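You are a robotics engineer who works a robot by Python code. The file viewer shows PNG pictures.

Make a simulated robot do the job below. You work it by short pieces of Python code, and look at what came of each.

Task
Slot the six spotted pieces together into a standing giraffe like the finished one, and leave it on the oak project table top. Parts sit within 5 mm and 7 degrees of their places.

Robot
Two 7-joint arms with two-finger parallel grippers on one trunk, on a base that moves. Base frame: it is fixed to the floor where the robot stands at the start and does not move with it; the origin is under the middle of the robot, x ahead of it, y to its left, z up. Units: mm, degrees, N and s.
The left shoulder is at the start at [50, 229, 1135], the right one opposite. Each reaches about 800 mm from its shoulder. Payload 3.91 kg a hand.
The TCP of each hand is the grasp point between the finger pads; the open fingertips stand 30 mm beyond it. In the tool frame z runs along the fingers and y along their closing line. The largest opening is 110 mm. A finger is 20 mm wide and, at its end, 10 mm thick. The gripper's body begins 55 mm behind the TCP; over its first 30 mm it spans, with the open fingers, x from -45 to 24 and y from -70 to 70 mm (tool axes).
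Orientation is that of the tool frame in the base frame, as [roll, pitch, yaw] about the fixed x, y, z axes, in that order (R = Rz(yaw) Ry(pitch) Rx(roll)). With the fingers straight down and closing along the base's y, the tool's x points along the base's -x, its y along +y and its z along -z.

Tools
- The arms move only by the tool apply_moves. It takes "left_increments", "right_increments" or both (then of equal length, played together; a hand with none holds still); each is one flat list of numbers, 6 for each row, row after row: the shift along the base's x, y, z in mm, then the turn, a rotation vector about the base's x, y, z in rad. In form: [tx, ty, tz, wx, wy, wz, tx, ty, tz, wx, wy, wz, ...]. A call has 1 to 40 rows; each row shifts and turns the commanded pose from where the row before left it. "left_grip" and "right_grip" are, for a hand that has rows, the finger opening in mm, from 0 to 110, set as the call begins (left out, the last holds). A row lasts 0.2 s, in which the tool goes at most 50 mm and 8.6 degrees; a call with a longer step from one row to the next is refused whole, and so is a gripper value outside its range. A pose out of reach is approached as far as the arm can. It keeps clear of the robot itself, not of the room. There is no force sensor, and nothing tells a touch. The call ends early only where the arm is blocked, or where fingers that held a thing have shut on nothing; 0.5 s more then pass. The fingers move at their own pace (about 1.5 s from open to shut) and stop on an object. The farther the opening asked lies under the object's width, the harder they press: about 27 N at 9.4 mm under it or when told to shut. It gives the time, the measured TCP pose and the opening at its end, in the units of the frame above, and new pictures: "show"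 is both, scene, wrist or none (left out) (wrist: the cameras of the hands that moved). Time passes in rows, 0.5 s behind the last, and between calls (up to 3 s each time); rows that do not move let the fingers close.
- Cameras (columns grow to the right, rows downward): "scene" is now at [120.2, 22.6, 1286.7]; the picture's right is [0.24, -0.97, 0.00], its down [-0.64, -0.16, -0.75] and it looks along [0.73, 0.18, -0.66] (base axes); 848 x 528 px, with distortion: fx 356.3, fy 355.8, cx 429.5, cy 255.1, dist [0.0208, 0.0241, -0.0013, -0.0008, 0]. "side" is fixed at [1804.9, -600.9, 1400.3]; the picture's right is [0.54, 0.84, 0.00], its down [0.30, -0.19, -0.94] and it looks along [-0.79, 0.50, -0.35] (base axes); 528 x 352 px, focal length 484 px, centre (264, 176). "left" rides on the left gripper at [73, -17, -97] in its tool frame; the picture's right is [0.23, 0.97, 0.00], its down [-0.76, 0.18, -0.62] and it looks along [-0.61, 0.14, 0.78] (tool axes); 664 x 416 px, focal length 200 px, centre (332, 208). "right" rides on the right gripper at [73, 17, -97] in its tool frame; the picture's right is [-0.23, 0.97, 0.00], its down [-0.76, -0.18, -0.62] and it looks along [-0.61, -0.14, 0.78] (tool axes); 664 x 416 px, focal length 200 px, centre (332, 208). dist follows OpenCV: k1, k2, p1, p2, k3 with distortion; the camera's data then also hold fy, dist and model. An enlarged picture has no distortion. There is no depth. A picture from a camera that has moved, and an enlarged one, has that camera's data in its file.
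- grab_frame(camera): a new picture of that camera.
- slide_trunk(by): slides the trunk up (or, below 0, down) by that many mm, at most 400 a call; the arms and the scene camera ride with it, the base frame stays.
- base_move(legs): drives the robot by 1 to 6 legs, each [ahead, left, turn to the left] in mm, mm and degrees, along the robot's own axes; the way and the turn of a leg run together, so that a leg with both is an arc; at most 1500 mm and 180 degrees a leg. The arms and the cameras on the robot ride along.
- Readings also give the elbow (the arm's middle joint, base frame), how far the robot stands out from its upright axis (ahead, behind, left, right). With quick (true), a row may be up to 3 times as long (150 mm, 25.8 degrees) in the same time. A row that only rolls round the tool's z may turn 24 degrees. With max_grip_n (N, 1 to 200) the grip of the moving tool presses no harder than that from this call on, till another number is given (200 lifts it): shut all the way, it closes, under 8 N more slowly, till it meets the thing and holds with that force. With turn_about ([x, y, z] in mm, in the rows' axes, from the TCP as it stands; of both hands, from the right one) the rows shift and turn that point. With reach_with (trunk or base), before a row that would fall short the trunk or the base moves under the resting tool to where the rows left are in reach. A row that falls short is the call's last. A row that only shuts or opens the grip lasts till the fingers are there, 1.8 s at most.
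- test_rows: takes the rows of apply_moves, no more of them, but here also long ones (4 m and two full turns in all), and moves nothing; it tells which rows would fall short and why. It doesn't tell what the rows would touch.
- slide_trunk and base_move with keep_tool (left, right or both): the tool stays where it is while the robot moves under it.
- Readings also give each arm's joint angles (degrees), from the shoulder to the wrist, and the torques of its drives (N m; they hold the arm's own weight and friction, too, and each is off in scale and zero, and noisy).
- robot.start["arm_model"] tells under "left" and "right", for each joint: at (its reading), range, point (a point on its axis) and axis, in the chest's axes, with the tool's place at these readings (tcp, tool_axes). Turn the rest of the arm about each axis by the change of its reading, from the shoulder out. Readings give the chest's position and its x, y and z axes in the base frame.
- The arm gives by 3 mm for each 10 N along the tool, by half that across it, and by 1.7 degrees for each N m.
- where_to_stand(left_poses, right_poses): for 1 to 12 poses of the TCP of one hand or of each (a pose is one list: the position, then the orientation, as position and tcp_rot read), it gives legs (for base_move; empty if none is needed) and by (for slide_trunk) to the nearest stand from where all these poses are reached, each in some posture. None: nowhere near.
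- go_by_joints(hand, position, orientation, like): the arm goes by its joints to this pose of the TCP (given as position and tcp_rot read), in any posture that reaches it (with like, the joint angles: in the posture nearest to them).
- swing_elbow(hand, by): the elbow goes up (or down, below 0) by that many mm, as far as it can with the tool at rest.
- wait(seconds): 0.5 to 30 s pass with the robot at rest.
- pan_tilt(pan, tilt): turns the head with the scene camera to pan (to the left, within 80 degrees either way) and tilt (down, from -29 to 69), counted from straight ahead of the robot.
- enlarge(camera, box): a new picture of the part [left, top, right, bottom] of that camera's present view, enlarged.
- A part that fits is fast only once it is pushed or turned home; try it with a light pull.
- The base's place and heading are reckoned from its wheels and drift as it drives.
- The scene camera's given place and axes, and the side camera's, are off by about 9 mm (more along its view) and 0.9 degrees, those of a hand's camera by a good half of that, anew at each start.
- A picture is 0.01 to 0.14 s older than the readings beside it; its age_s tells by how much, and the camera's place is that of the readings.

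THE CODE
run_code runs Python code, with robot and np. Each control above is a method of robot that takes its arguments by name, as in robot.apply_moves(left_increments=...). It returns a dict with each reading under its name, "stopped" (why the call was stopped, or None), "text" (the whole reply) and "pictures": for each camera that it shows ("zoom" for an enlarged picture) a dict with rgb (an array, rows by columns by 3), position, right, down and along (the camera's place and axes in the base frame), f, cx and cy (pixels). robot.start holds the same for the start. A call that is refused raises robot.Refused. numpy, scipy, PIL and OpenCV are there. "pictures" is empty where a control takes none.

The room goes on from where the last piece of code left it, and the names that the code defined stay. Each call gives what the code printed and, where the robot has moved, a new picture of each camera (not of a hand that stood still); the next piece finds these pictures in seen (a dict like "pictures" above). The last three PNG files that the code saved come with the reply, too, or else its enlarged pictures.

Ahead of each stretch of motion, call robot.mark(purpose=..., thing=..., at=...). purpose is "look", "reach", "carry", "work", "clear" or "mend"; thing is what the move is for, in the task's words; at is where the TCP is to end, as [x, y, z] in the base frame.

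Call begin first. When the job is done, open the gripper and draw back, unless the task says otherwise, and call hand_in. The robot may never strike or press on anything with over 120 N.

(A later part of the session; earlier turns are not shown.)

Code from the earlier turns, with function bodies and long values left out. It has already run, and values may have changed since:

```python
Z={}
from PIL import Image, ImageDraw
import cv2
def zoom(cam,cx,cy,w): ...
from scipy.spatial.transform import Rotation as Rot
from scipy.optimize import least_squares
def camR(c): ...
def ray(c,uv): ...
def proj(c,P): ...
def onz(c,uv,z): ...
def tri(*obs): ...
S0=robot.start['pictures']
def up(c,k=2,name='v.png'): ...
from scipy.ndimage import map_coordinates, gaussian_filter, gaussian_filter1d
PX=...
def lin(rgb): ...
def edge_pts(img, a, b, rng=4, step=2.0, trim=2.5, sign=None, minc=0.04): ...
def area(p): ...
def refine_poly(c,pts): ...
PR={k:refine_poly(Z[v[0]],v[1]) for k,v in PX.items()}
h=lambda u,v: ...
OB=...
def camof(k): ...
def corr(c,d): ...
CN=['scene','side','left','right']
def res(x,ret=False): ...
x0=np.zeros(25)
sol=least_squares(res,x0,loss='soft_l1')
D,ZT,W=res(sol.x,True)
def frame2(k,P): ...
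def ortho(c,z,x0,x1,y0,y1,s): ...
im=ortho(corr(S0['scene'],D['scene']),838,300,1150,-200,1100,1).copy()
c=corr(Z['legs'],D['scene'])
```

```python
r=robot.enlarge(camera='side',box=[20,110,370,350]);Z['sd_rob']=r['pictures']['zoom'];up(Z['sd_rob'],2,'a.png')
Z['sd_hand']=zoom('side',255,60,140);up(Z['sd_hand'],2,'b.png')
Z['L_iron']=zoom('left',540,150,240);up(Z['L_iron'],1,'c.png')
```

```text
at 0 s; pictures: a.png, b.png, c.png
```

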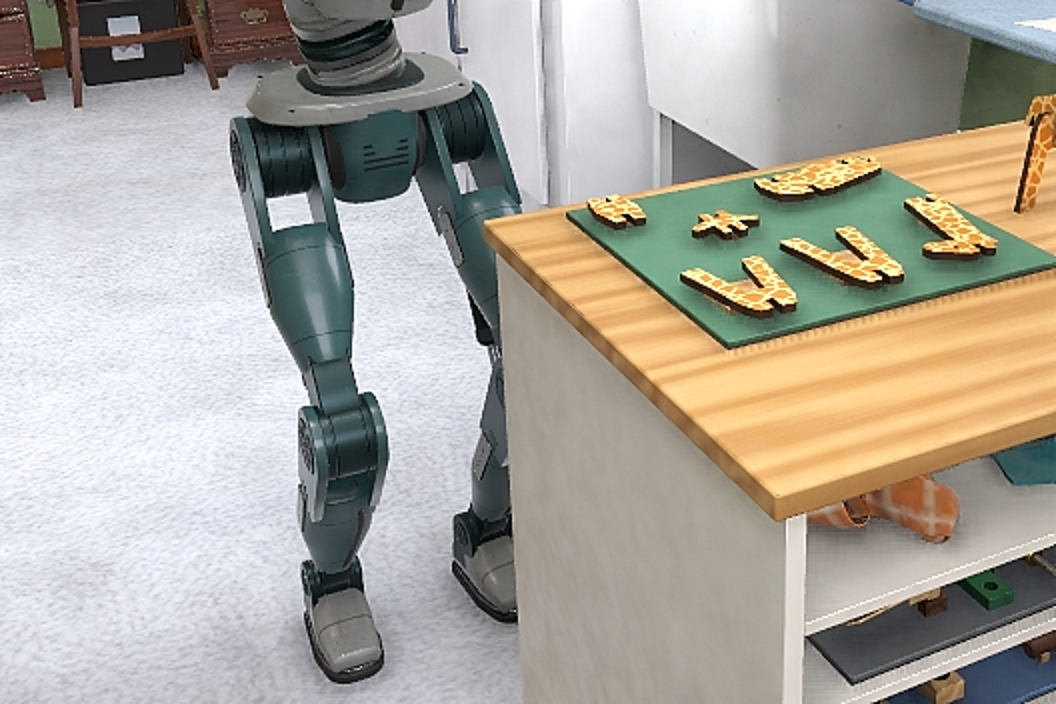

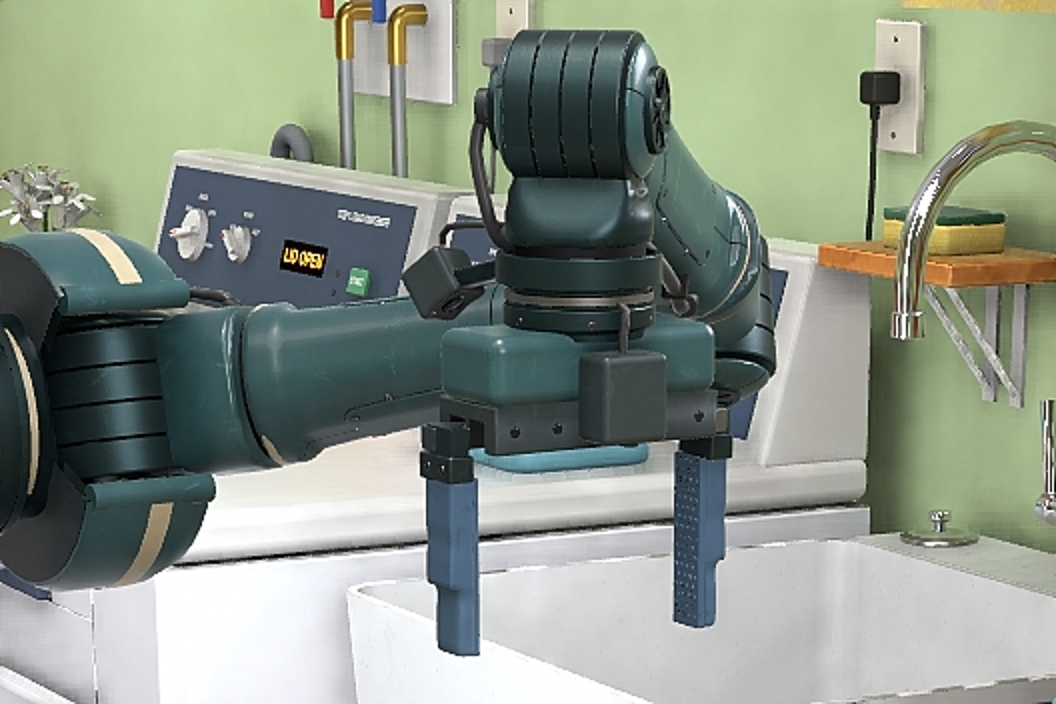

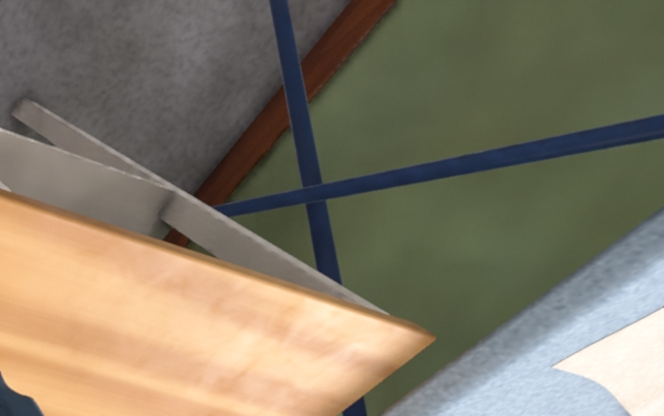

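```python
C0={n:corr(S0[n],D[n]) for n in CN}
cs=corr(Z['sd_rob'],D['side'])
print('toe',onz(cs,[h(360,682)],0))
print('knee',tri((cs,h(388,440)),(C0['scene'],(435,524))))
print('cloth',tri((C0['scene'],(21,214)),(corr(Z['L_iron'],D['left']),(553,367)),(corr(Z['d0'],D['side']),(300,161))))
print('board foot',onz(C0['left'],[(481,37),(541,64)],10))
print('board tip',tri((C0['scene'],(214,114)),(C0['side'],(545,160))))
print('board edge',onz(C0['side'],[(345,105),(380,120),(440,143)],890), 'iron',onz(C0['side'],[(325,108),(375,104)],900))
print('table foot',onz(C0['scene'],[(478,503),(330,452),(235,418)],0))
print('sink',onz(C0['side'],[(228,87),(262,110),(325,103)],880))
AM=robot.start['arm_model']
def fk(side,q):
    m=AM[side];R=np.eye(3);t=np.zeros(3);pts=[];axs=[]
    for i in range(7):
        p=R@np.array(m['point'][i])+t;a=R@np.array(m['axis'][i]);a=a/np.linalg.norm(a);pts.append(p);axs.append(a)
        Ri=Rot.from_rotvec(a*np.radians(q[i]-m['at'][i])).as_matrix()
        R=Ri@R;t=Ri@(t-p)+p
    return R@np.array(m['tcp'])+t,R@np.array(m['tool_axes']).T,np.array(pts),np.array(axs)
def ik(side,p,R,q0,w=0.02):
    rg=np.array(AM[side]['range']);q0=np.clip(q0,rg[:,0]+.01,rg[:,1]-.01)
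    def f(q):
        a,b,_,_=fk(side,q);return np.r_[a-p,Rot.from_matrix(b@R.T).as_rotvec()*300,(q-q0)*w]
    def J(q):
        a,b,pts,axs=fk(side,q);return np.r_[np.cross(axs,a-pts).T*np.pi/180,axs.T*300*np.pi/180,np.eye(7)*w]
    s=least_squares(f,q0,J,bounds=(rg[:,0],rg[:,1]),max_nfev=60);return s.x,np.linalg.norm(s.fun[:6])
Rx=lambda a:Rot.from_euler('x',a,degrees=True).as_matrix()
Ry=lambda a:Rot.from_euler('y',a,degrees=True).as_matrix()
Rz=lambda a:Rot.from_euler('z',a,degrees=True).as_matrix()
RD=np.diag([-1.,1,-1])
print(fk('left',[0,0,0,2,0,0,0])[:2],fk('right',[0,0,0,90,0,0,0])[:2],fk('left',[0,0,0,90,0,0,0])[:2])
def sols(side,p,R,chest,n=25,show=5):
    rg=np.array(AM[side]['range']);rs=np.random.RandomState(0);out=[]
    for i in range(n):
        q,e=ik(side,np.array(p)-chest,R,rg[:,0]+(rg[:,1]-rg[:,0])*(0.15+.7*rs.rand(7)))
        if e<1: out.append((np.minimum(q-rg[:,0],rg[:,1]-q).min(),q,fk(side,q)[2][3]+chest))
    out.sort(key=lambda a:-a[0])
    for sg in (1,-1):
        for m,q,e in [o for o in out if o[1][5]*sg>0][:show]: print('   m%.0f'%m,q.round(0),e.round(0))
ch=np.array([250,300,1200.])
RF=Rz(176.2)@RD
for nm,s,p,R in [('R legR','right',(825,61,878),RF),('R con','right',(570,53,878),RF),('R place45','right',(580,470,915),Rz(45)@Ry(-90)@Rz(180)@RD),('R ears45','right',(560,450,1135),Rz(45)@Ry(-90)@Rz(180)@RD),
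 ('L body camtail','left',(610,266,878),Rz(-93.8)@RD),('L body camhead','left',(610,266,878),Rz(86.2)@RD),('L place camtail','left',(570,490,953),Rz(-45)@Ry(-90)@Rz(-90)@RD),('L place camhead','left',(570,490,953),Rz(-45)@Ry(-90)@Rz(90)@RD),
 ('L neck','left',(790,325,878),Rz(-16)@RD),('L neck flip','left',(790,325,878),Rz(164)@RD),('L neckplace','left',(570,490,1060),Rz(-45)@Ry(-90)@Rz(-12)@RD),('L neckplace flip','left',(570,490,1060),Rz(-45)@Ry(-90)@Rz(168)@RD)]:
    print(nm);sols(s,p,R,ch,20,2)
```

```text
toe [[  83.54 -134.74    0.  ]]
knee (array([274.27, -32.58, 488.2 ]), array([83.16, 83.16]))
cloth (array([515.82, 902.96, 880.94]), array([1.55, 2.4 , 1.3 ]))
board foot [[ 197.58  903.48   10.  ]
 [ 217.4  1265.2    10.  ]]
board tip (array([1068.05,  930.42,  898.41]), array([12.44, 12.44]))
board edge [[  35.98 1021.62  890.  ]
 [ 351.32  941.41  890.  ]
 [ 722.72  869.75  890.  ]] iron [[  70.39  864.71  900.  ]
 [ 132.85 1129.08  900.  ]]
table foot [[485.55 -53.12   0.  ]
 [513.08 448.18   0.  ]
 [542.93 826.75   0.  ]]
sink [[-768.8   805.45  880.  ]
 [-129.32  639.13  880.  ]
 [ -91.22  999.86  880.  ]]
(array([  66.98,  229.23, -800.37]), array([[-1.  , -0.  ,  0.03],
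       [-0.  ,  1.  ,  0.  ],
       [-0.03,  0.  , -1.  ]])) (array([ 559.96, -228.91, -329.99]), array([[-0.,  0.,  1.],
       [ 0.,  1., -0.],
       [-1.,  0., -0.]])) (array([ 559.95,  229.21, -330.09]), array([[-0., -0.,  1.],
       [-0.,  1.,  0.],
       [-1., -0., -0.]]))
R legR
   m35 [  87.   30. -112.   63.  -81.   68.   35.] [ 577.  -68. 1179.]
   m32 [  70.   31.  -78.   63. -106.   83.   34.] [ 560.  -74. 1110.]
   m23 [  61.   28.  -60.   63.   61.  -91. -149.] [ 550.  -61. 1072.]
   m22 [  58.   27.  -54.   63.   56.  -93. -150.] [ 548.  -55. 1061.]
R con
   m15 [  30.   60.  -51.  129. -120.   93.   61.] [ 394. -191. 1062.]
   m15 [  74.   66. -101.  129. -112.   74.   70.] [ 439. -203. 1156.]
   m15 [  50.   65.  -74.  129.   64.  -84. -114.] [ 416. -202. 1109.]
   m15 [  37.   63.  -59.  129.   62.  -89. -117.] [ 403. -197. 1080.]
R place45
   m33 [ 21.  10. -84. 102. 117.  41.  84.] [414.  37. 913.]
   m28 [  3.   5. -66. 102. 115.  23.  68.] [325.  61. 890.]
   m33 [ 25.  10. -88. 102. -62. -44. -93.] [433.  35. 921.]
   m33 [ 31.  10. -94. 102. -60. -50. -89.] [459.  36. 936.]
R ears45
   m7 [ 42.   2. -79. 132. 157.  72.  53.] [509.  78. 971.]
   m12 [  90.    1. -105.  132.  -10.  -88.  -79.] [ 610.   86. 1196.]
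   m12 [  48.    3.  -82.  132.  -22.  -75. -122.] [531.  73. 993.]
L body camtail
   m7 [  49.    8.  -71.   99. -130.  105.  165.] [ 539.  551. 1002.]
   m0 [  61.   10.  -83.   99. -118.   95.  172.] [ 570.  564. 1051.]
   m21 [ 62.  10. -85.  99.  63. -94.  -7.] [ 573.  564. 1056.]
   m7 [  46.    6.  -68.   99.   47. -108.  -17.] [529. 545. 990.]
L body camhead
   m28 [  90.    5. -115.   99.  -94.   66.    0.] [ 610.  539. 1193.]
   m28 [  69.   10.  -93.   99. -111.   87.   -4.] [ 589.  565. 1091.]
   m3 [  55.    9.  -78.   99.   57. -100.  169.] [ 557.  559. 1028.]
   m0 [  36.    1.  -57.   99.   34. -115.  154.] [492. 519. 956.]
L place camtail
   m15 [-41.  41.   2. 129. -40.  23. -20.] [ 161.  732. 1010.]
   m15 [-41.  42.   1. 129. -36.  22. -23.] [ 164.  738. 1014.]
   m15 [   7.   81.  -67.  129. -113.  -38.   65.] [ 316.  832. 1134.]
   m15 [  13.   81.  -73.  129. -112.  -39.   65.] [ 321.  832. 1137.]
L place camhead
   m15 [-38.  62. -11. 129.  28.  20.  98.] [ 223.  801. 1071.]
   m15 [  8.  81. -68. 129.  67.  38.  65.] [ 317.  832. 1135.]
   m15 [  -9.   79.  -49.  129. -116.  -35. -112.] [ 301.  831. 1126.]
   m15 [  23.   82.  -84.  129. -111.  -40. -116.] [ 328.  833. 1141.]
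L neck
   m28 [  88.    5. -116.   61.  -78.   67. -142.] [ 610.  537. 1183.]
   m21 [  62.    5.  -64.   61. -126.   94. -148.] [ 577.  537. 1060.]
   m18 [ 58.   3. -57.  61.  47. -97.  29.] [ 569.  528. 1046.]
   m13 [  52.   -2.  -43.   61.   32. -102.   23.] [ 553.  503. 1021.]
L neck flip
   m31 [ 77.   8. -94.  61. -99.  79.  38.] [ 601.  551. 1128.]
   m30 [  71.    8.  -83.   61. -108.   85.   37.] [ 594.  551. 1102.]
   m22 [  62.    5.  -66.   61.   56.  -93. -147.] [ 579.  539. 1063.]
   m21 [  61.    5.  -64.   61.   54.  -94. -148.] [ 576.  536. 1059.]
L neckplace
L neckplace flip
at 0 s; pictures: none, as the robot has not moved
```

```python
def cz(k): return corr(Z[k],D[camof(k)])
def inpiece(k,P):
    o,u,v=frame2(k,W[k]);return ((P[:,:2]-o)@np.array([u,v]).T).round(1).tolist()
zr=ZT-9
print('legF near top',inpiece('legF',onz(cz('legs'),[(214,269),(303,283)],zr)))
for hh in (6,8,10,12): print(hh,'legF near bottom',inpiece('legF',onz(cz('legs'),[(203,280),(301,296)],zr-hh)),inpiece('legF',onz(cz('sd_a'),[h(737,418)],zr-hh)),inpiece('legR',onz(cz('sd_a'),[h(276,539),h(170,455)],zr-hh)))
print('legF near top side',inpiece('legF',onz(cz('sd_a'),[h(692,284),h(760,270)],zr)))
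print('legR near top',inpiece('legR',onz(cz('legs'),[(566,304),(671,321)],zr)))
print('neck',inpiece('neck',onz(cz('neck'),[(381,192),(362,331)],zr)),inpiece('neck',onz(cz('sd_b'),[h(1012,499),h(686,408)],zr)),inpiece('neck',onz(cz('L_leg'),[(540,331)],zr)))
print('body',inpiece('body',onz(cz('body'),[(575,358),(590,328)],zr)),inpiece('body',onz(cz('body'),[(576,373),(455,349)],zr-8)),inpiece('body',onz(cz('sd_b'),[h(481,261)],zr-8)))
print('ears',inpiece('ears',onz(cz('small'),[(249,166)],zr)),inpiece('ears',onz(cz('small'),[(249,183),(330,200)],zr-8)),inpiece('ears',onz(cz('sd_c'),[h(712,371)],zr-8)))
print('mat bottom corner',tri((cz('body'),(7,408)),(cz('L_body'),(624,84))),tri((cz('s0'),(679,502)),(cz('sd_c'),h(22,285)),(cz('L_con'),(174,-1))))
d=ray(cs,h(380,440))[0];print('knee',cs['position']+d*((-135-cs['position'][1])/d[1]))
d=ray(C0['side'],(165,80))[0];print('chest',cs['position']+d*((0-cs['position'][1])/d[1]))
d=ray(cs,h(385,150))[0];print('pelvis',cs['position']+d*((0-cs['position'][1])/d[1]))
# fingertips as the cameras see them vs. readings
def tcpT(r,s): return np.array(r[s+'_position'],float),Rot.from_euler('xyz',r[s+'_tcp_rot'],degrees=True).as_matrix()
p,R=tcpT(robot.start,'left');tips=np.array([[x,y,30] for y in(55,-55) for x in(10,-10)])
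for k in['gir','sd_hand','L1','L_con']: print(k,proj(cz(k),p+tips@R.T).round(1).tolist())
print(tri((cz('gir'),(243,323)),(cz('L1'),(611,242))),p+tips@R.T)
```

```text
legF near top [[-16.2, 30.5], [15.6, 31.5]]
6 legF near bottom [[-20.7, 31.5], [14.7, 32.3]] [[28.4, 93.3]] [[32.1, 77.3], [31.5, 26.7]]
8 legF near bottom [[-21.7, 34.4], [13.8, 35.2]] [[25.9, 89.6]] [[30.1, 73.6], [29.4, 22.8]]
10 legF near bottom [[-22.7, 37.3], [13.0, 38.1]] [[23.4, 85.9]] [[28.0, 69.9], [27.4, 18.9]]
12 legF near bottom [[-23.7, 40.2], [12.1, 41.0]] [[20.9, 82.2]] [[25.9, 66.3], [25.3, 15.0]]
legF near top side [[1.9, 33.0], [-17.3, 33.6]]
legR near top [[-17.1, 25.0], [18.7, 25.6]]
neck [[-5.6, 101.7], [28.4, 12.1]] [[-5.5, 103.6], [28.5, 14.8]] [[-7.2, 102.7]]
body [[-1.5, -15.2], [-2.8, -1.6]] [[-3.1, -13.0], [-41.3, -13.7]] [[-114.5, 12.7]]
ears [[-17.7, 6.9]] [[-18.2, 8.5], [7.4, 8.2]] [[-6.0, 39.9]]
mat bottom corner (array([537.73, 401.63, 838.57]), array([0.03, 0.03])) (array([512.42,  21.9 , 838.89]), array([0.59, 0.17, 0.57]))
knee [ 292.46 -135.    507.25]
chest [ 270.02    0.   1134.36]
pelvis [  3.66   0.   775.63]
gir [[236.7, 325.7], [282.2, 288.4], [678.6, 381.3], [711.1, 340.6]]
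sd_hand [[333.7, 309.2], [346.4, 313.0], [227.3, 322.5], [239.3, 326.5]]
L1 [[612.7, 233.3], [583.8, 287.0], [211.3, 152.5], [211.4, 218.6]]
L_con [[981.9, 353.1], [941.1, 429.0], [415.5, 239.2], [415.6, 332.5]]
(array([ 472.56,  300.84, 1084.21]), array([0.26, 0.26])) [[ 468.85  299.5  1085.52]
 [ 488.85  299.5  1085.48]
 [ 468.85  189.5  1085.52]
 [ 488.85  189.5  1085.48]]
at 0 s; pictures: none, as the robot has not moved
```

```python
from scipy.spatial.transform import Slerp
def T(p,R=np.eye(3)):
    M=np.eye(4);M[:3,:3]=R;M[:3,3]=p;return M
inv=np.linalg.inv
TH=9.0
# piece frame: origin on the mid-plane
def flatT(k,P):
    o,u,v=frame2(k,P);return T([o[0],o[1],P[0,2]-TH/2],np.array([[u[0],v[0],0],[u[1],v[1],0],[0,0,1]]))
P0={k:flatT(k,W[k]) for k in W}
def gT(u,v,a,d=21.0):
    x=np.array([np.cos(np.radians(a)),np.sin(np.radians(a)),0]);z=np.array([0,0,-1.]);return T([u,v,d],np.array([x,np.cross(z,x),z]).T)
GR={'legR':gT(0,78,90),'legF':gT(0,86,90),'con':gT(0,37,90),'ears':gT(0,31,90),'body':gT(-62.7,3.7,20.2),'neck':gT(10.5,20,77.7)}
RX=np.array([[0,0,1.],[0,1,0],[-1,0,0]])  # cross pieces: their normal points to the head
AS={'legF':T([0,0,0],RX),'legR':T([-101.4,0,0],RX),'body':T([0,104,0]),'con':T([-26.85,110,0],RX),'neck':T([-26.85,166,0]),'ears':T([6.75,266,0],RX)}
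def GT(x,y,z,psi):
    U=-np.array([np.cos(np.radians(psi)),np.sin(np.radians(psi)),0]);V=np.array([0,0,1.]);return T([x,y,z],np.array([U,V,np.cross(U,V)]).T)
def upT(M,d): return T([0,0,d])@M
def interp(A,B,n,via=None):
    rv=Rot.from_matrix(B[:3,:3]@A[:3,:3].T).as_rotvec() if via is None else via
    return [T(A[:3,3]+(B[:3,3]-A[:3,3])*s,Rot.from_rotvec(rv*s).as_matrix()@A[:3,:3]) for s in np.linspace(0,1,n+1)[1:]]
def simq(side,q,Ts,ch,gain=0.15):
    rg=np.array(AM[side]['range']);mid=rg.mean(1);hw=(rg[:,1]-rg[:,0])/2;out=[]
    for M in Ts:
        s=(q-mid)/hw
        q,e=ik(side,M[:3,3]-ch,M[:3,:3],q-gain*hw*s**7)
        out.append(np.r_[q,e,fk(side,q)[2][3]+ch])
    return q,np.array(out)
def trial(bx,by,cz_,G,verbose=True):
    ch=np.array([bx,by,cz_]);
    for side,seq in(('right',['legR','legF','con','ears']),('left',['body','neck'])):
        q=np.array(AM[side]['at']);p,R,_,_=fk(side,q);cur=T(p+ch,R);rg=np.array(AM[side]['range'])
        for k in seq:
            a=P0[k]@GR[k];b=G@AS[k]@GR[k]
            for nm,Ts in(('pick',interp(cur,upT(a,80),20,np.radians([0,0,-183.8]) if k=='legR' else None)+interp(upT(a,80),a,3)),('place',interp(a,upT(a,80),3)+interp(upT(a,80),upT(b,50),20)+interp(upT(b,50),b,3)+interp(b,b@T([0,0,-70]),3))):
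                q,o=simq(side,q,Ts,ch);cur=Ts[-1]
                m=np.minimum(o[:,:7]-rg[:,0],rg[:,1]-o[:,:7])
                print(side,k,nm,'err %.1f'%o[:,7].max(),'margin %.0f j%d'%(m.min(),m.min(0).argmin()+1),o[-4 if nm=='place' else -1,:7].round(0),'elbow',o[o[:,10].argmin(),8:].round(0))
for a in [(215,260,1205,GT(585,485,838.7,60)),(225,300,1235,GT(590,520,838.7,55))]:
    print(a[:3]);trial(*a)
```

```text
(215, 260, 1205)
right legR pick err 0.0 margin 5 j6 [  81.   17. -104.   42.  -83.   73.   28.] elbow [ 563.  -41. 1154.]
right legR place err 15.3 margin 0 j5 [  20.  -16.  -58.   67. -127.    1.  -45.] elbow [312.  92. 904.]
right legF pick err 19.4 margin 0 j5 [  74.    1.  -82.   31. -105.   81.   35.] elbow [282. 114. 906.]
right legF place err 18.0 margin 0 j2 [  -0.   -7.  -48.   94. -129.   15.  -55.] elbow [248.  47. 895.]
right con pick err 19.2 margin 0 j5 [  55.   55.  -77.  121. -115.   86.   69.] elbow [206.  31. 900.]
right con place err 32.8 margin 0 j2 [  -1.  -16.  -44.   98. -145.   26.  -45.] elbow [229.  89. 902.]
right ears pick err 23.1 margin 0 j5 [  71.   35.  -90.   97. -107.   81.   67.] elbow [243.  92. 901.]
right ears place err 20.0 margin 0 j2 [   5.  -23.  -45.  118. -164.   52.  -23.] elbow [261. 141. 914.]
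left body pick err 0.0 margin 7 j6 [  85.   21. -110.  103. -100.   70.   12.] elbow [ 560.  581. 1173.]
left body place err 1.1 margin 0 j1 [ -38.   64.   -4.  119. -132.  -25.  -71.] elbow [ 181.  738. 1040.]
left neck pick err 16.0 margin 0 j5 [  70.   15.  -82.   66. -109.   85.   34.] elbow [214. 467. 899.]
left neck place err 13.9 margin 0 j1 [ -47.   54.   13.  137. -129.   -6.  -18.] elbow [ 179.  738. 1041.]
(225, 300, 1235)
right legR pick err 0.0 margin 5 j6 [  78.   22. -102.   43.  -86.   70.   25.] elbow [ 563.  -26. 1169.]
right legR place err 26.1 margin 0 j2 [  18.  -16.  -59.   63. -126.   -6.  -46.] elbow [309. 131. 932.]
right legF pick err 31.7 margin 0 j2 [ 74.   9. -91.  40. -98.  75.  36.] elbow [271. 158. 937.]
right legF place err 28.8 margin 0 j2 [  -3.   -6.  -50.   90. -125.    7.  -61.] elbow [243.  84. 926.]
right con pick err 24.0 margin 0 j2 [  46.   60.  -72.  120. -119.   82.   62.] elbow [187.  91. 938.]
right con place err 139.1 margin 0 j2 [ 110.  -23. -124.  105. -164.   65.  128.] elbow [ 493.  -92. 1084.]
right ears pick err 121.0 margin 0 j2 [  72.   40.  -97.   98. -107.   74.   65.] elbow [ 508.  -72. 1087.]
right ears place err 68.8 margin 0 j2 [ 138.  -23. -120.  121. -164.   71.  149.] elbow [ 511. -120. 1169.]
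left body pick err 0.0 margin 7 j6 [  81.   13. -110.   97. -103.   69.   15.] elbow [ 576.  581. 1179.]
left body place err 0.1 margin 0 j5 [ -26.   68.  -20.  111. -136.  -32.  -67.] elbow [ 212.  777. 1059.]
left neck pick err 0.0 margin 9 j4 [  66.    9.  -80.   61.   66.  -84. -144.] elbow [ 414.  754. 1072.]
left neck place err 0.0 margin 2 j4 [ 39.  90. -93. 131. -99. -42. -38.] elbow [ 563.  562. 1123.]
at 0 s; pictures: none, as the robot has not moved
```

```python
def rows_of(cur,Ts):
    out=[]
    for M in Ts:
        out+=list(M[:3,3]-cur[:3,3])+list(Rot.from_matrix(M[:3,:3]@cur[:3,:3].T).as_rotvec());cur=M
    return [float(v) for v in out]
def TT(r,s): return T(*tcpT(r,s))
def dry(bx,by,cz_,G,side,seq):
    sh=T([bx,by,cz_-1134.6]);cur=sh@TT(robot.start,side);Ts=[]
    for i,k in enumerate(seq):
        a=P0[k]@GR[k];b=G@AS[k]@GR[k]
        if i==0 and side=='right': Ts+=interp(cur,upT(a,80),2,np.radians([0,0,-183.8]))
        else: Ts+=[upT(a,80)]
        Ts+=[a,upT(a,80),upT(b,50),b,b@T([0,0,-60])]
    r=robot.test_rows(**{side+'_increments':rows_of(cur,Ts)});return r
for a in [(215,260,1205,GT(585,485,838.7,60)),(215,240,1235,GT(615,470,838.7,86))]:
    for side,seq in(('right',['legR','legF']),('right',['con','ears']),('left',['body','neck'])):
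        r=dry(*a,side,seq);print(side,seq,r['text'])
print(r.keys())
trial(215,240,1235,GT(615,470,838.7,86))
```

```text
right ['legR', 'legF'] right hand would fall short: row 5, 6, 7, 8, 11, 12, 13 (row 5: joint 5 at its end (1 is at the shoulder); short by 177.0 mm and 35.0 degrees; another posture of the arm reaches the last pose; with reach_with the robot looks for a place from which the rows are in reach)
right ['con', 'ears'] right hand would fall short: row 5, 6, 7, 8, 11, 12, 13 (row 5: joint 5 at its end (1 is at the shoulder); short by 171.0 mm and 42.0 degrees; another posture of the arm reaches the last pose; with reach_with the robot looks for a place from which the rows are in reach)
left ['body', 'neck'] left hand would fall short: row 4, 10 (row 4: joint 4, 5 at its end (1 is at the shoulder); short by 112.0 mm and 42.0 degrees; another posture of the arm reaches the last pose; with reach_with the robot looks for a place from which the rows are in reach)
right ['legR', 'legF'] every row is in reach
right ['con', 'ears'] every row is in reach
left ['body', 'neck'] left hand would fall short: row 4, 5, 6, 7, 10, 11, 12 (row 4: joint 5 at its end (1 is at the shoulder); short by 118.0 mm and 45.0 degrees; another posture of the arm reaches the last pose; with reach_with the robot looks for a place from which the rows are in reach)
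dict_keys(['stopped', 'text', 'left hand would fall short', 'pictures'])
right legR pick err 0.0 margin 5 j6 [  77.   12. -103.   35.  -85.   71.   27.] elbow [ 564.  -35. 1164.]
right legR place err 0.0 margin 5 j2 [  58.  -18. -115.   42. -130.  -34.   24.] elbow [ 523.   -7. 1064.]
right legF pick err 0.0 margin 10 j4 [  72.  -10.  -80.   12. -107.   76.   27.] elbow [ 487.  -42. 1024.]
right legF place err 0.0 margin 19 j2 [  61.    4. -111.   71. -128.  -30.   13.] elbow [ 513.  -63. 1063.]
right con pick err 0.0 margin 12 j6 [  44.   48.  -69.  118. -123.   90.   68.] elbow [ 390. -155. 1004.]
right con place err 0.0 margin 13 j4 [  64.    3. -105.   77. -126.  -20.   12.] elbow [ 489.  -76. 1038.]
right ears pick err 0.0 margin 17 j6 [  60.   30.  -79.   93. -116.   86.   65.] elbow [ 444. -117. 1016.]
right ears place err 0.0 margin 22 j6 [  74.   14.  -90.   99. -120.   -1.   13.] elbow [ 512. -130. 1111.]
left body pick err 0.0 margin 7 j6 [  80.   24. -109.  103. -105.   70.   10.] elbow [ 550.  577. 1177.]
left body place err 200.2 margin 0 j6 [  98.   16. -147.  134. -164.  115.   81.] elbow [ 550.  583. 1189.]
left neck pick err 174.2 margin 0 j6 [  78.   17. -101.   65.  -95.   71.   34.] elbow [ 560.  539. 1166.]
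left neck place err 155.1 margin 0 j6 [ 111.   14. -147.  144. -164.  115.  139.] elbow [ 561.  546. 1179.]
at 0 s; pictures: scene, side
```

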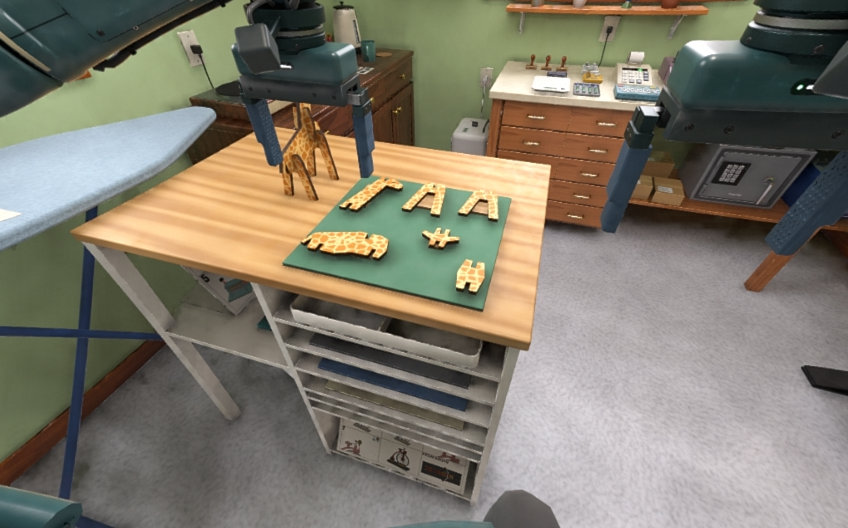

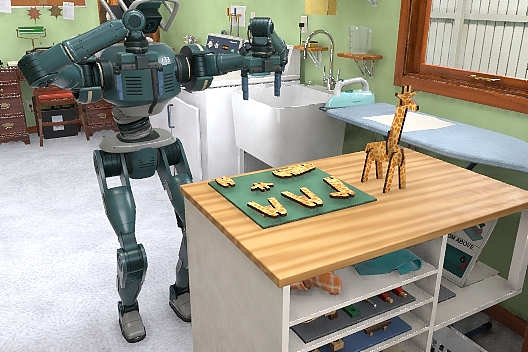

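```python
import time,re
def viaT(A,B,s,dyaw,dp):
    M=interp(A,B,100)[int(s*100)-1];return T(M[:3,3]+dp,Rz(dyaw)@M[:3,:3])
def dry2(st,G,side,seq,dyaw=0,dp=(0,0,0)):
    bx,by,hd,cz_=st
    B=T([bx,by,cz_-1134.6],Rz(hd));cur=B@TT(robot.start,side);Ts=[]
    for i,k in enumerate(seq):
        a=P0[k]@GR[k];b=G@AS[k]@GR[k]
        if i==0 and side=='right': Ts+=interp(cur,upT(a,80),2,np.radians([0,0,-183.8-hd]))
        else: Ts+=[upT(a,80)]
        Ts+=[a,upT(a,80),viaT(upT(a,80),upT(b,50),.7,dyaw,np.array(dp)),upT(b,50),b,b@T([0,0,-40])]
    r=robot.test_rows(**{side+'_increments':rows_of(inv(B)@cur,[inv(B)@M for M in Ts])})
    return r['text'].replace('hand would fall short:','').replace('(1 is at the shoulder)','').split('; another')[0]
t0=time.time()
for st in [(200,250,0,1200),(190,260,8,1190),(200,250,5,1240)]:
  for psi in (65,75,85):
    G=GT(605,490,838.7,psi);print(st,psi)
    print('   R',dry2(st,G,'right',['legR','legF'],25))
    print('   R',dry2(st,G,'right',['con','ears'],25))
    print('   L',dry2(st,G,'left',['body','neck'],-35))
print(time.time()-t0)
```

```text
(200, 250, 0, 1200) 65
   R every row is in reach
   R right  row 9, 10, 11, 12 (row 9: the arm would meet the robot's body; short by 270.0 mm and 87.0 degrees
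   L left  row 5, 11, 12 (row 5: joint 7 at its end ; short by 61.0 mm and 32.0 degrees
(200, 250, 0, 1200) 75
   R right  row 10, 12, 13 (row 10: joint 4 at its end ; short by 10.0 mm and 0.0 degrees
   R every row is in reach
   L left  row 5, 8, 9, 10, 11, 12 (row 5: the arm can't take that pose from this posture; short by 71.0 mm and 38.0 degrees
(200, 250, 0, 1200) 85
   R right  row 10 (row 10: joint 4 at its end ; short by 10.0 mm and 0.0 degrees
   R every row is in reach
   L left  row 4, 8, 9, 10, 11, 12, 13, 14 (row 4: joint 5 at its end ; short by 3.0 mm and 2.0 degrees; the last pose is in reach with the trunk moved by 50.0 mm; with reach_with the robot looks for a place from which the rows are in reach)
(190, 260, 8, 1190) 65
   R right  row 9, 10, 11, 12 (row 9: the arm would meet the robot's body; short by 305.0 mm and 82.0 degrees
   R right  row 9, 10, 11, 12 (row 9: the arm would meet the robot's body; short by 270.0 mm and 86.0 degrees
   L left  row 11 (row 11: joint 7 at its end ; short by 53.0 mm and 22.0 degrees
(190, 260, 8, 1190) 75
   R every row is in reach
   R every row is in reach
   L left  row 8, 9, 10, 11 (row 8: the arm would meet the robot's body; short by 234.0 mm and 83.0 degrees
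(190, 260, 8, 1190) 85
   R every row is in reach
   R every row is in reach
   L left  row 8, 9, 10, 11, 12 (row 8: the arm would meet the robot's body; short by 270.0 mm and 92.0 degrees; the last pose is in reach with the trunk moved by 50.0 mm; with reach_with the robot looks for a place from which the rows are in reach)
(200, 250, 5, 1240) 65
   R every row is in reach
   R right  row 9, 10, 11, 12 (row 9: the arm would meet the robot's body; short by 276.0 mm and 89.0 degrees
   L every row is in reach
(200, 250, 5, 1240) 75
   R right  row 7 (row 7: the arm would meet the robot's body; short by 48.0 mm and 0.0 degrees
   R every row is in reach
   L left  row 8, 9, 10, 11 (row 8: the arm would meet the robot's body; short by 227.0 mm and 80.0 degrees
(200, 250, 5, 1240) 85
   R right  row 12, 13 (row 12: joint 7 at its end ; short by 81.0 mm and 31.0 degrees
   R every row is in reach
   L left  row 8, 9, 10, 11, 12 (row 8: the arm would meet the robot's body; short by 259.0 mm and 88.0 degrees
44.32062244415283
at 0 s; pictures: scene, side
```

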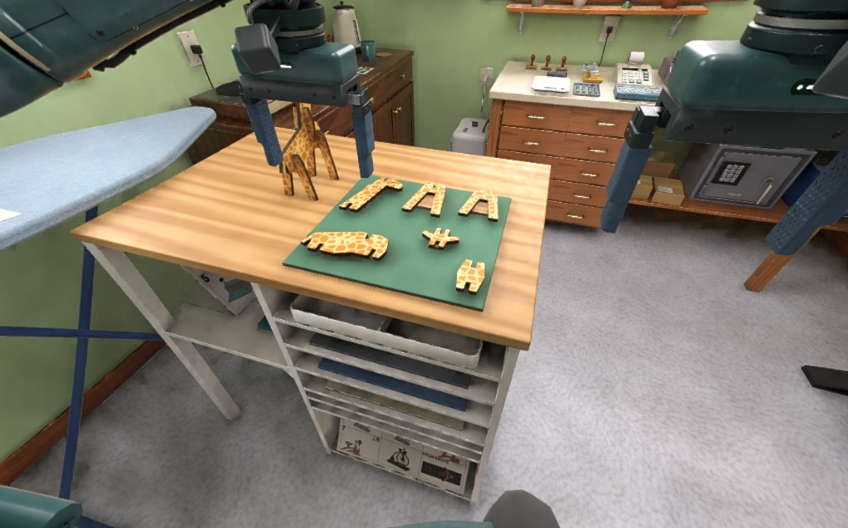

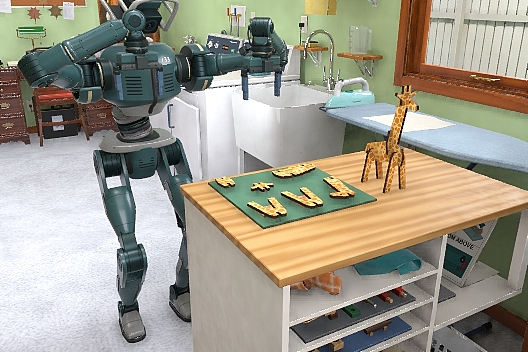

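```python
st=(207,258,8,1225)
for psi in (65,72,79):
    G=GT(605,490,838.7,psi);print(psi)
    for k in ['legR','legF','con','ears','body','neck']:
        side='left' if k in('body','neck') else 'right';sg=1 if side=='right' else -1
        out=[]
        for dy in (0,15,30):
            t=dry2(st,G,side,[k],sg*dy);out.append('ok' if 'every' in t else t[6:60])
        print('  ',k,out)
```

```text
65
   legR ['ok', 'ok', 'ok']
   legF [' row 5, 6 (row 5: joint 5 at its end ; short by 16.0 m', 'ok', 'ok']
   con [' row 5, 6, 7, 8 (row 5: joint 5 at its end ; short by ', 'ok', 'ok']
   ears [' row 6 (row 6: joint 5 at its end ; short by 66.0 mm a', 'ok', 'ok']
   body ['ok', 'ok', 'ok']
   neck ['ok', 'ok', 'ok']
72
   legR ['ok', 'ok', 'ok']
   legF ['ok', 'ok', 'ok']
   con ['ok', 'ok', 'ok']
   ears ['ok', 'ok', 'ok']
   body ['row 4, 5, 6 (row 4: joint 5 at its end ; short by 40.0', 'ok', 'ok']
   neck ['row 4 (row 4: joint 5 at its end ; short by 9.0 mm and', 'ok', 'ok']
79
   legR ['ok', 'ok', 'ok']
   legF ['ok', 'ok', 'ok']
   con ['ok', 'ok', 'ok']
   ears ['ok', 'ok', 'ok']
   body ['row 4, 5, 6, 7 (row 4: joint 5 at its end ; short by 4', 'ok', 'ok']
   neck ['row 4, 5, 6, 7 (row 4: joint 5 at its end ; short by 1', 'ok', 'ok']
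at 0 s; pictures: scene, side
```

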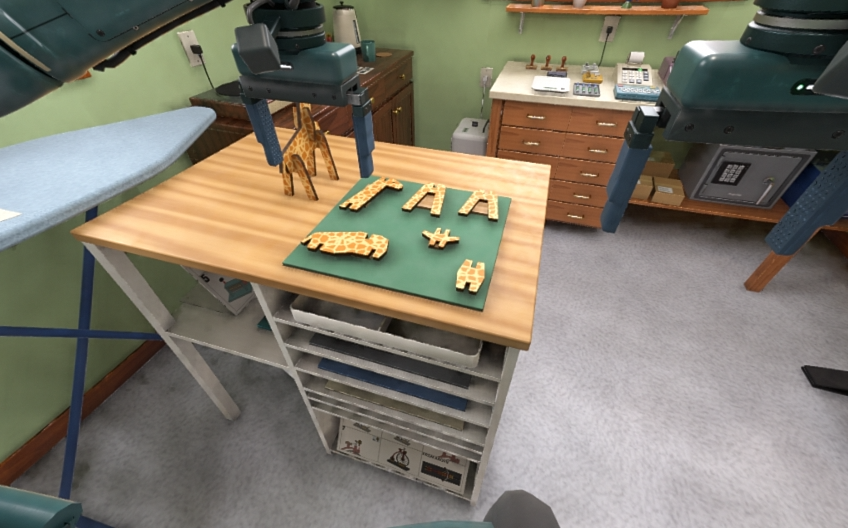

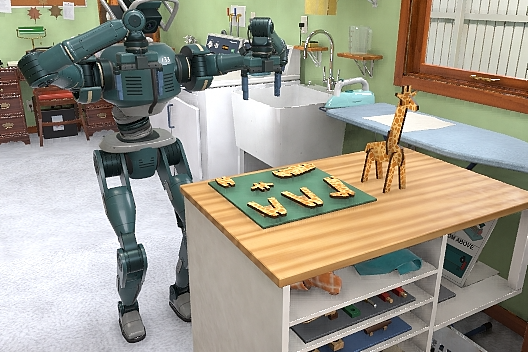

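```python
robot.mark(purpose='reach',thing='spotted pieces on the project table',at=[647,567,1205])
r1=robot.slide_trunk(by=90);print(r1['text'])
r2=robot.base_move(legs=[[226,242,8]]);print(r2['text'])
```

```text
clock: 1.6
left_position: [478.4, 244.7, 1204.3]
left_tcp_rot: [-180.0, -0.1, -179.9]
left_opening: 110.3
left_joint angles: [103.3, 45.1, -77.6, 89.5, -80.1, 111.6, -132.6]
left_joint torques: [14.08, -0.35, 5.98, -0.88, 0.14, 0.1, -0.03]
left_elbow: [276.0, 436.8, 1279.7]
right_position: [396.8, -132.0, 1232.3]
right_tcp_rot: [180.0, -0.1, 179.9]
right_opening: 110.1
right_joint angles: [103.7, 34.4, -69.5, 103.3, -71.0, 114.1, -104.9]
right_joint torques: [12.53, -0.18, 6.01, -1.97, 0.24, -0.04, -0.14]
right_elbow: [307.4, -386.3, 1293.0]
trunk travel left (down, up): [-445.0, 58.0]
robot x, y, heading: [-1.4, 0.9, -0.0]
stands out: [527.0, 295.0, 503.0, 456.0]
chest position: [1.2, -0.1, 1223.6]
chest axes: [[1.0, 0.0, -0.0003], [0.0, 1.0, 0.0], [0.0003, 0.0, 1.0]]
head pan, tilt: [13.9, 41.4]
clock: 8.7
left_position: [633.2, 525.6, 1205.5]
left_tcp_rot: [-179.9, 0.0, -172.9]
left_opening: 110.3
left_joint angles: [103.3, 45.1, -77.6, 89.4, -80.1, 111.7, -132.7]
left_joint torques: [13.91, -0.34, 6.28, -0.65, 0.18, 0.0, -0.01]
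left_elbow: [409.1, 690.1, 1280.3]
right_position: [598.2, 143.2, 1233.2]
right_tcp_rot: [-179.9, 0.0, -173.0]
right_opening: 110.1
right_joint angles: [103.7, 34.4, -69.4, 103.2, -70.9, 114.1, -104.9]
right_joint torques: [12.05, 0.44, 5.4, -1.93, 0.07, -0.15, -0.09]
right_elbow: [543.4, -120.8, 1293.0]
trunk travel left (down, up): [-444.0, 59.0]
robot x, y, heading: [189.1, 224.8, 7.0]
stands out: [526.0, 295.0, 503.0, 456.0]
chest position: [189.6, 225.2, 1223.8]
chest axes: [[0.9924, 0.1232, 0.0], [-0.1232, 0.9924, 0.0], [0.0, 0.0, 1.0]]
head pan, tilt: [13.9, 41.4]
stopped in leg 1: the robot was blocked (the scanner: something stands in the base's way); the commanded pose is now the measured one
at 9 s; pictures: scene, right, left, side
```

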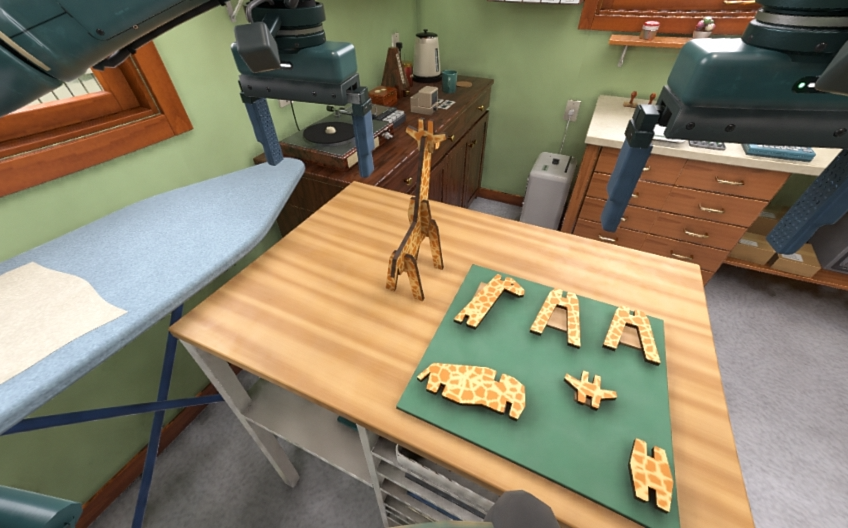

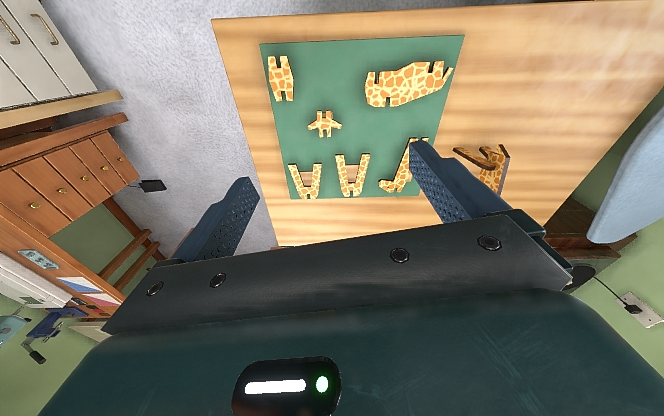

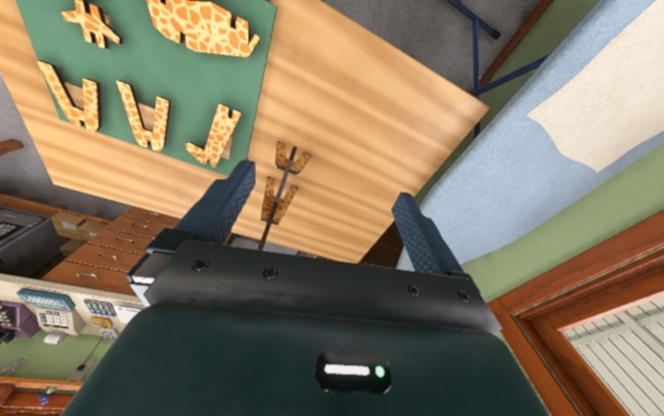

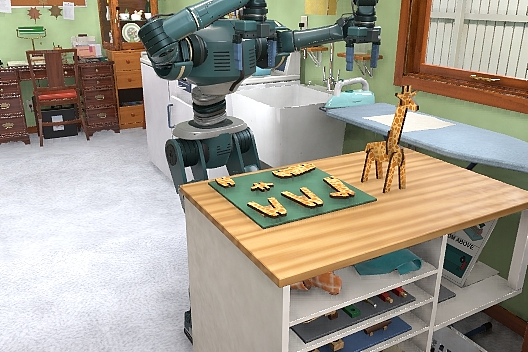

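```python
def sym(half): return np.array(half+[(-a,b) for a,b in half[::-1]],float)
hw=4.55;cf=1.7
MOD={
'body':np.array([(-130.3,14),(-47,42),(-26.85-hw-cf,42),(-26.85-hw,42-cf),(-26.85-hw,24),(-26.85+hw,24),(-26.85+hw,42-cf),(-26.85+hw+cf,42),(-3,42),(15,34),(23,4),(17,-20),(hw+cf,-20),(hw,-20+cf),(hw,0),(-hw,0),(-hw,-20+cf),(-hw-cf,-20),(-36.8,-20),(-66.5,-32),(-101.4+hw+cf,-32),(-101.4+hw,-32+cf),(-101.4+hw,-14),(-101.4-hw,-14),(-101.4-hw,-32+cf),(-101.4-hw-cf,-32),(-122.4,-32),(-128.3,-2),(-136.3,-22),(-144.3,-20)]),
'legF':sym([(-43,0),(-27,108),(-18,124),(-hw-cf,124),(-hw,124-cf),(-hw,104)]).tolist()+[(23,0),(10,82),(-10,82),(-23,0)],
'legR':sym([(-43,0),(-27,92),(-18,108),(-hw-cf,108),(-hw,108-cf),(-hw,90)]).tolist()+[(23,0),(10,68),(-10,68),(-23,0)],
'neck':np.array([(-20,-20),(-3,46.5),(19,130),(33.6-hw-cf,130),(33.6-hw,130-cf),(33.6-hw,115),(33.6+hw,115),(33.6+hw,130-cf),(33.6+hw+cf,130),(51.5,130),(81.5,108),(83.5,96),(75.5,90),(43.6,96),(23,-20),(hw+cf,-20),(hw,-20+cf),(hw,0),(-hw,0),(-hw,-20+cf),(-hw-cf,-20)]),
'ears':sym([(-14,0),(-16,18),(-38,30),(-36,39),(-14,33),(-13,56),(-5,56),(-4,38)]).tolist()+[(hw+cf,0),(hw,cf),(hw,15),(-hw,15),(-hw,cf),(-hw-cf,0)],
'con':sym([(-17,0),(-24,37),(-17,74),(-hw-cf,74),(-hw,74-cf),(-hw,56)]).tolist()+[(hw+cf,0),(hw,cf),(hw,18),(-hw,18),(-hw,cf),(-hw-cf,0)]}
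MOD={k:np.array(v,float) for k,v in MOD.items()}
def verts(k,M,mod=None,th=None):
    m=MOD[k] if mod is None else mod;th=TH if th is None else th;N=len(m)
    V=np.r_[np.c_[m,np.full(N,th/2)],np.c_[m,np.full(N,-th/2)]]
    return V@M[:3,:3].T+M[:3,3]
def inpoly(m,q):
    x,y=q[...,0,None],q[...,1,None];a=m;b=np.roll(m,-1,0)
    with np.errstate(all='ignore'): c=((a[:,1]>y)!=(b[:,1]>y))&(x<(b[:,0]-a[:,0])*(y-a[:,1])/(b[:,1]-a[:,1])+a[:,0])
    return c.sum(-1)%2==1
def hidden(P,cpos,occ):
    # occ: list of (polygon, half thickness, pose)
    H=np.zeros(len(P),bool)
    for m,ht,M in occ:
        Mi=inv(M);p=P@Mi[:3,:3].T+Mi[:3,3];c=Mi[:3,:3]@cpos+Mi[:3,3];d=c-p;L=np.linalg.norm(d,axis=1);d/=L[:,None]
        dz=np.where(np.abs(d[:,2])<1e-6,1e-6,d[:,2]);t1=(-ht-p[:,2])/dz;t2=(ht-p[:,2])/dz
        lo=np.maximum(np.minimum(t1,t2),0.6);hi=np.minimum(np.maximum(t1,t2),L);ok=hi>lo
        if not ok.any(): continue
        t=lo[ok,None]+(hi-lo)[ok,None]*np.linspace(0,1,24);q=p[ok,None,:2]+d[ok,None,:2]*t[...,None]
        H[ok]|=inpoly(m,q).any(1)
    return H
def hand_occ(M,op):
    g=op/2;X=M@T([0,0,0],np.array([[0,0,1.],[1,0,0],[0,1,0]]))  # polygon in (y,z), extruded along x
    f=np.array([(g-.8,31.5),(g+12,31.5),(g+13,2),(g+17,0),(g+18,-55),(g-.8,-55)])
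    return [(f,11.5,X),(f*[-1,1],11.5,X),(np.array([(-74,-53),(74,-53),(74,-112),(45,-112),(45,-230),(-45,-230),(-45,-112),(-74,-112.)]),40,X@T([0,0,-14])),(np.array([(-40,-80),(40,-80),(40,-140),(-40,-140.)]),24,X@T([0,0,80]))]
def get_edges(c,k,M,occ=(),rng=4,faceedges=True):
    m=MOD[k];N=len(m);V=verts(k,M);cp=c['position'];rgb=c['rgb'].astype(float)/255;img=rgb[...,0];Hh,Ww=img.shape
    cl=inv(M)[:3]@np.r_[cp,1];sg=np.sign(area(m));e=np.roll(m,-1,0)-m;nrm=np.c_[e[:,1],-e[:,0]]*sg;nrm/=np.linalg.norm(nrm,axis=1,keepdims=True)
    sv=((cl[:2]-m)*nrm).sum(1)>0;top=0 if cl[2]>0 else N;bot=N-top;n3=M[:3,2]*(1 if cl[2]>0 else -1);facevis=abs(cl[2])>TH/2
    if ((V-cp)@c['along']).min()<5: return []
    E=[]
    for i in range(N):
        j=(i+1)%N;out=M[:3,:2]@nrm[i]
        if sv[i]:
            E.append((i+top,j+top,-n3*TH,'d'));E.append((i+bot,j+bot,n3*TH,'b'))
            if not sv[j]: E.append((j,j+N,V[i]-V[j],'b'))
            if not sv[i-1]: E.append((i,i+N,V[j]-V[i],'b'))
        elif faceedges and facevis: E.append((i+top,j+top,out*5,'f'))
    res=[];occ=list(occ)+[(m,TH/2,M)]
    for i,j,dk,ty in E:
        a,b,q=proj(c,[V[i],V[j],(V[i]+V[j])/2+dk]);L=np.linalg.norm(b-a)
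        if L<8 or L>5000: continue
        t=(b-a)/L;n=np.array([-t[1],t[0]]);wd=(q-a)@n
        if wd<0: i,j,a,b,t,n,wd=j,i,b,a,-t,-n,-wd
        if ty!='f' and wd<3: continue
        Q,mg=edge_pts(img,a,b,rng=rng,step=max(3,L/14),trim=3.5,sign=-1,minc=0.03)
        if not len(Q): continue
        # 3-D points for the occlusion test
        za,zb=(V[i]-cp)@c['along'],(V[j]-cp)@c['along'];s=((Q-a)@t)/L;s=s/zb/(s/zb+(1-s)/za)
        P=V[i]+s[:,None]*(V[j]-V[i]);ok=~hidden(P,cp,occ)
        col=lambda X:np.stack([map_coordinates(rgb[...,ch],[X[:,1],X[:,0]],order=1,mode='nearest') for ch in range(3)],1)
        dkc=col(Q+n*min(3,wd*.6));br=col(Q-n*3)
        if ty=='f': ok&=(br[:,0]>0.5)&(dkc[:,0]<dkc[:,1]+0.02)&(br[:,0]-dkc[:,0]>0.2)
        else: ok&=(dkc[:,0]<0.45)&(br[:,0]>0.42)&(br[:,0]-dkc[:,0]>0.2)
        for qq in Q[ok]: res.append((i,j,qq[0],qq[1]))
    return np.array(res).reshape(-1,4)
def eres(c,V,E):
    uv=proj(c,V);a=uv[E[:,0].astype(int)];b=uv[E[:,1].astype(int)];t=b-a;t/=np.linalg.norm(t,axis=1,keepdims=True);d=E[:,2:]-a
    return -t[:,1]*d[:,0]+t[:,0]*d[:,1]
def dT(x): return T(x[:3],Rot.from_rotvec(np.radians(x[3:6])).as_matrix())
def draw(c,items,name,E=None,k=1.5):
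    im=cv2.resize(c['rgb'],None,fx=k,fy=k,interpolation=cv2.INTER_CUBIC);f=lambda p:tuple(int(round(v)) for v in np.clip(((np.array(p)+.5)*k-.5)*16,-1e6,1e6))
    for kk,M in items:
        uv=proj(c,verts(kk,M));N=len(uv)//2;cl=inv(M)[:3]@np.r_[c['position'],1];o=0 if cl[2]>0 else N
        for i in range(N): cv2.line(im,f(uv[o+i]),f(uv[o+(i+1)%N]),(0,0,255),1,cv2.LINE_AA,4)
    if E is not None:
        for e in E: cv2.circle(im,f(e[2:]),20,(255,0,255),-1,cv2.LINE_AA,4)
    if name: Image.fromarray(im).save(name)
    return im
SZ={'scene':(848,528),'side':(528,352),'left':(664,416),'right':(664,416)}
def shot(cam,P,full=None,pad=1.25):
    full=full or robot.grab_frame(camera=cam)['pictures'][cam]
    uv=proj(corr(full,D[cam]),P);w,hh=SZ[cam];uv=np.clip(uv,0,[w,hh]);lo,hi=uv.min(0),uv.max(0);ct=(lo+hi)/2
    bw=min(w,max((hi-lo)[0]*pad+6,((hi-lo)[1]*pad+6)*w/hh,w/6));bh=bw*hh/w
    ct=np.clip(ct,[bw/2,bh/2],[w-bw/2,hh-bh/2]);box=np.clip([ct[0]-bw/2,ct[1]-bh/2,ct[0]+bw/2,ct[1]+bh/2],0,[w,hh,w,hh])
    c=robot.enlarge(camera=cam,box=[float(v) for v in box])['pictures']['zoom'];c['cam']=cam;return c
F1={n:robot.grab_frame(camera=n)['pictures'][n] for n in CN}
V1={(n,k):shot(n,verts(k,P0[k]),F1[n]) for n in['scene','right','left'] for k in MOD if not(n=='left' and k=='con')}
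for n,k,f in[('scene','legF','a.png'),('right','legF','b.png'),('left','legF','c.png')]: draw(corr(V1[n,k],D[n]),P0.items(),f,k=1)
```

```text
at 9 s; pictures: a.png, b.png, c.png
```

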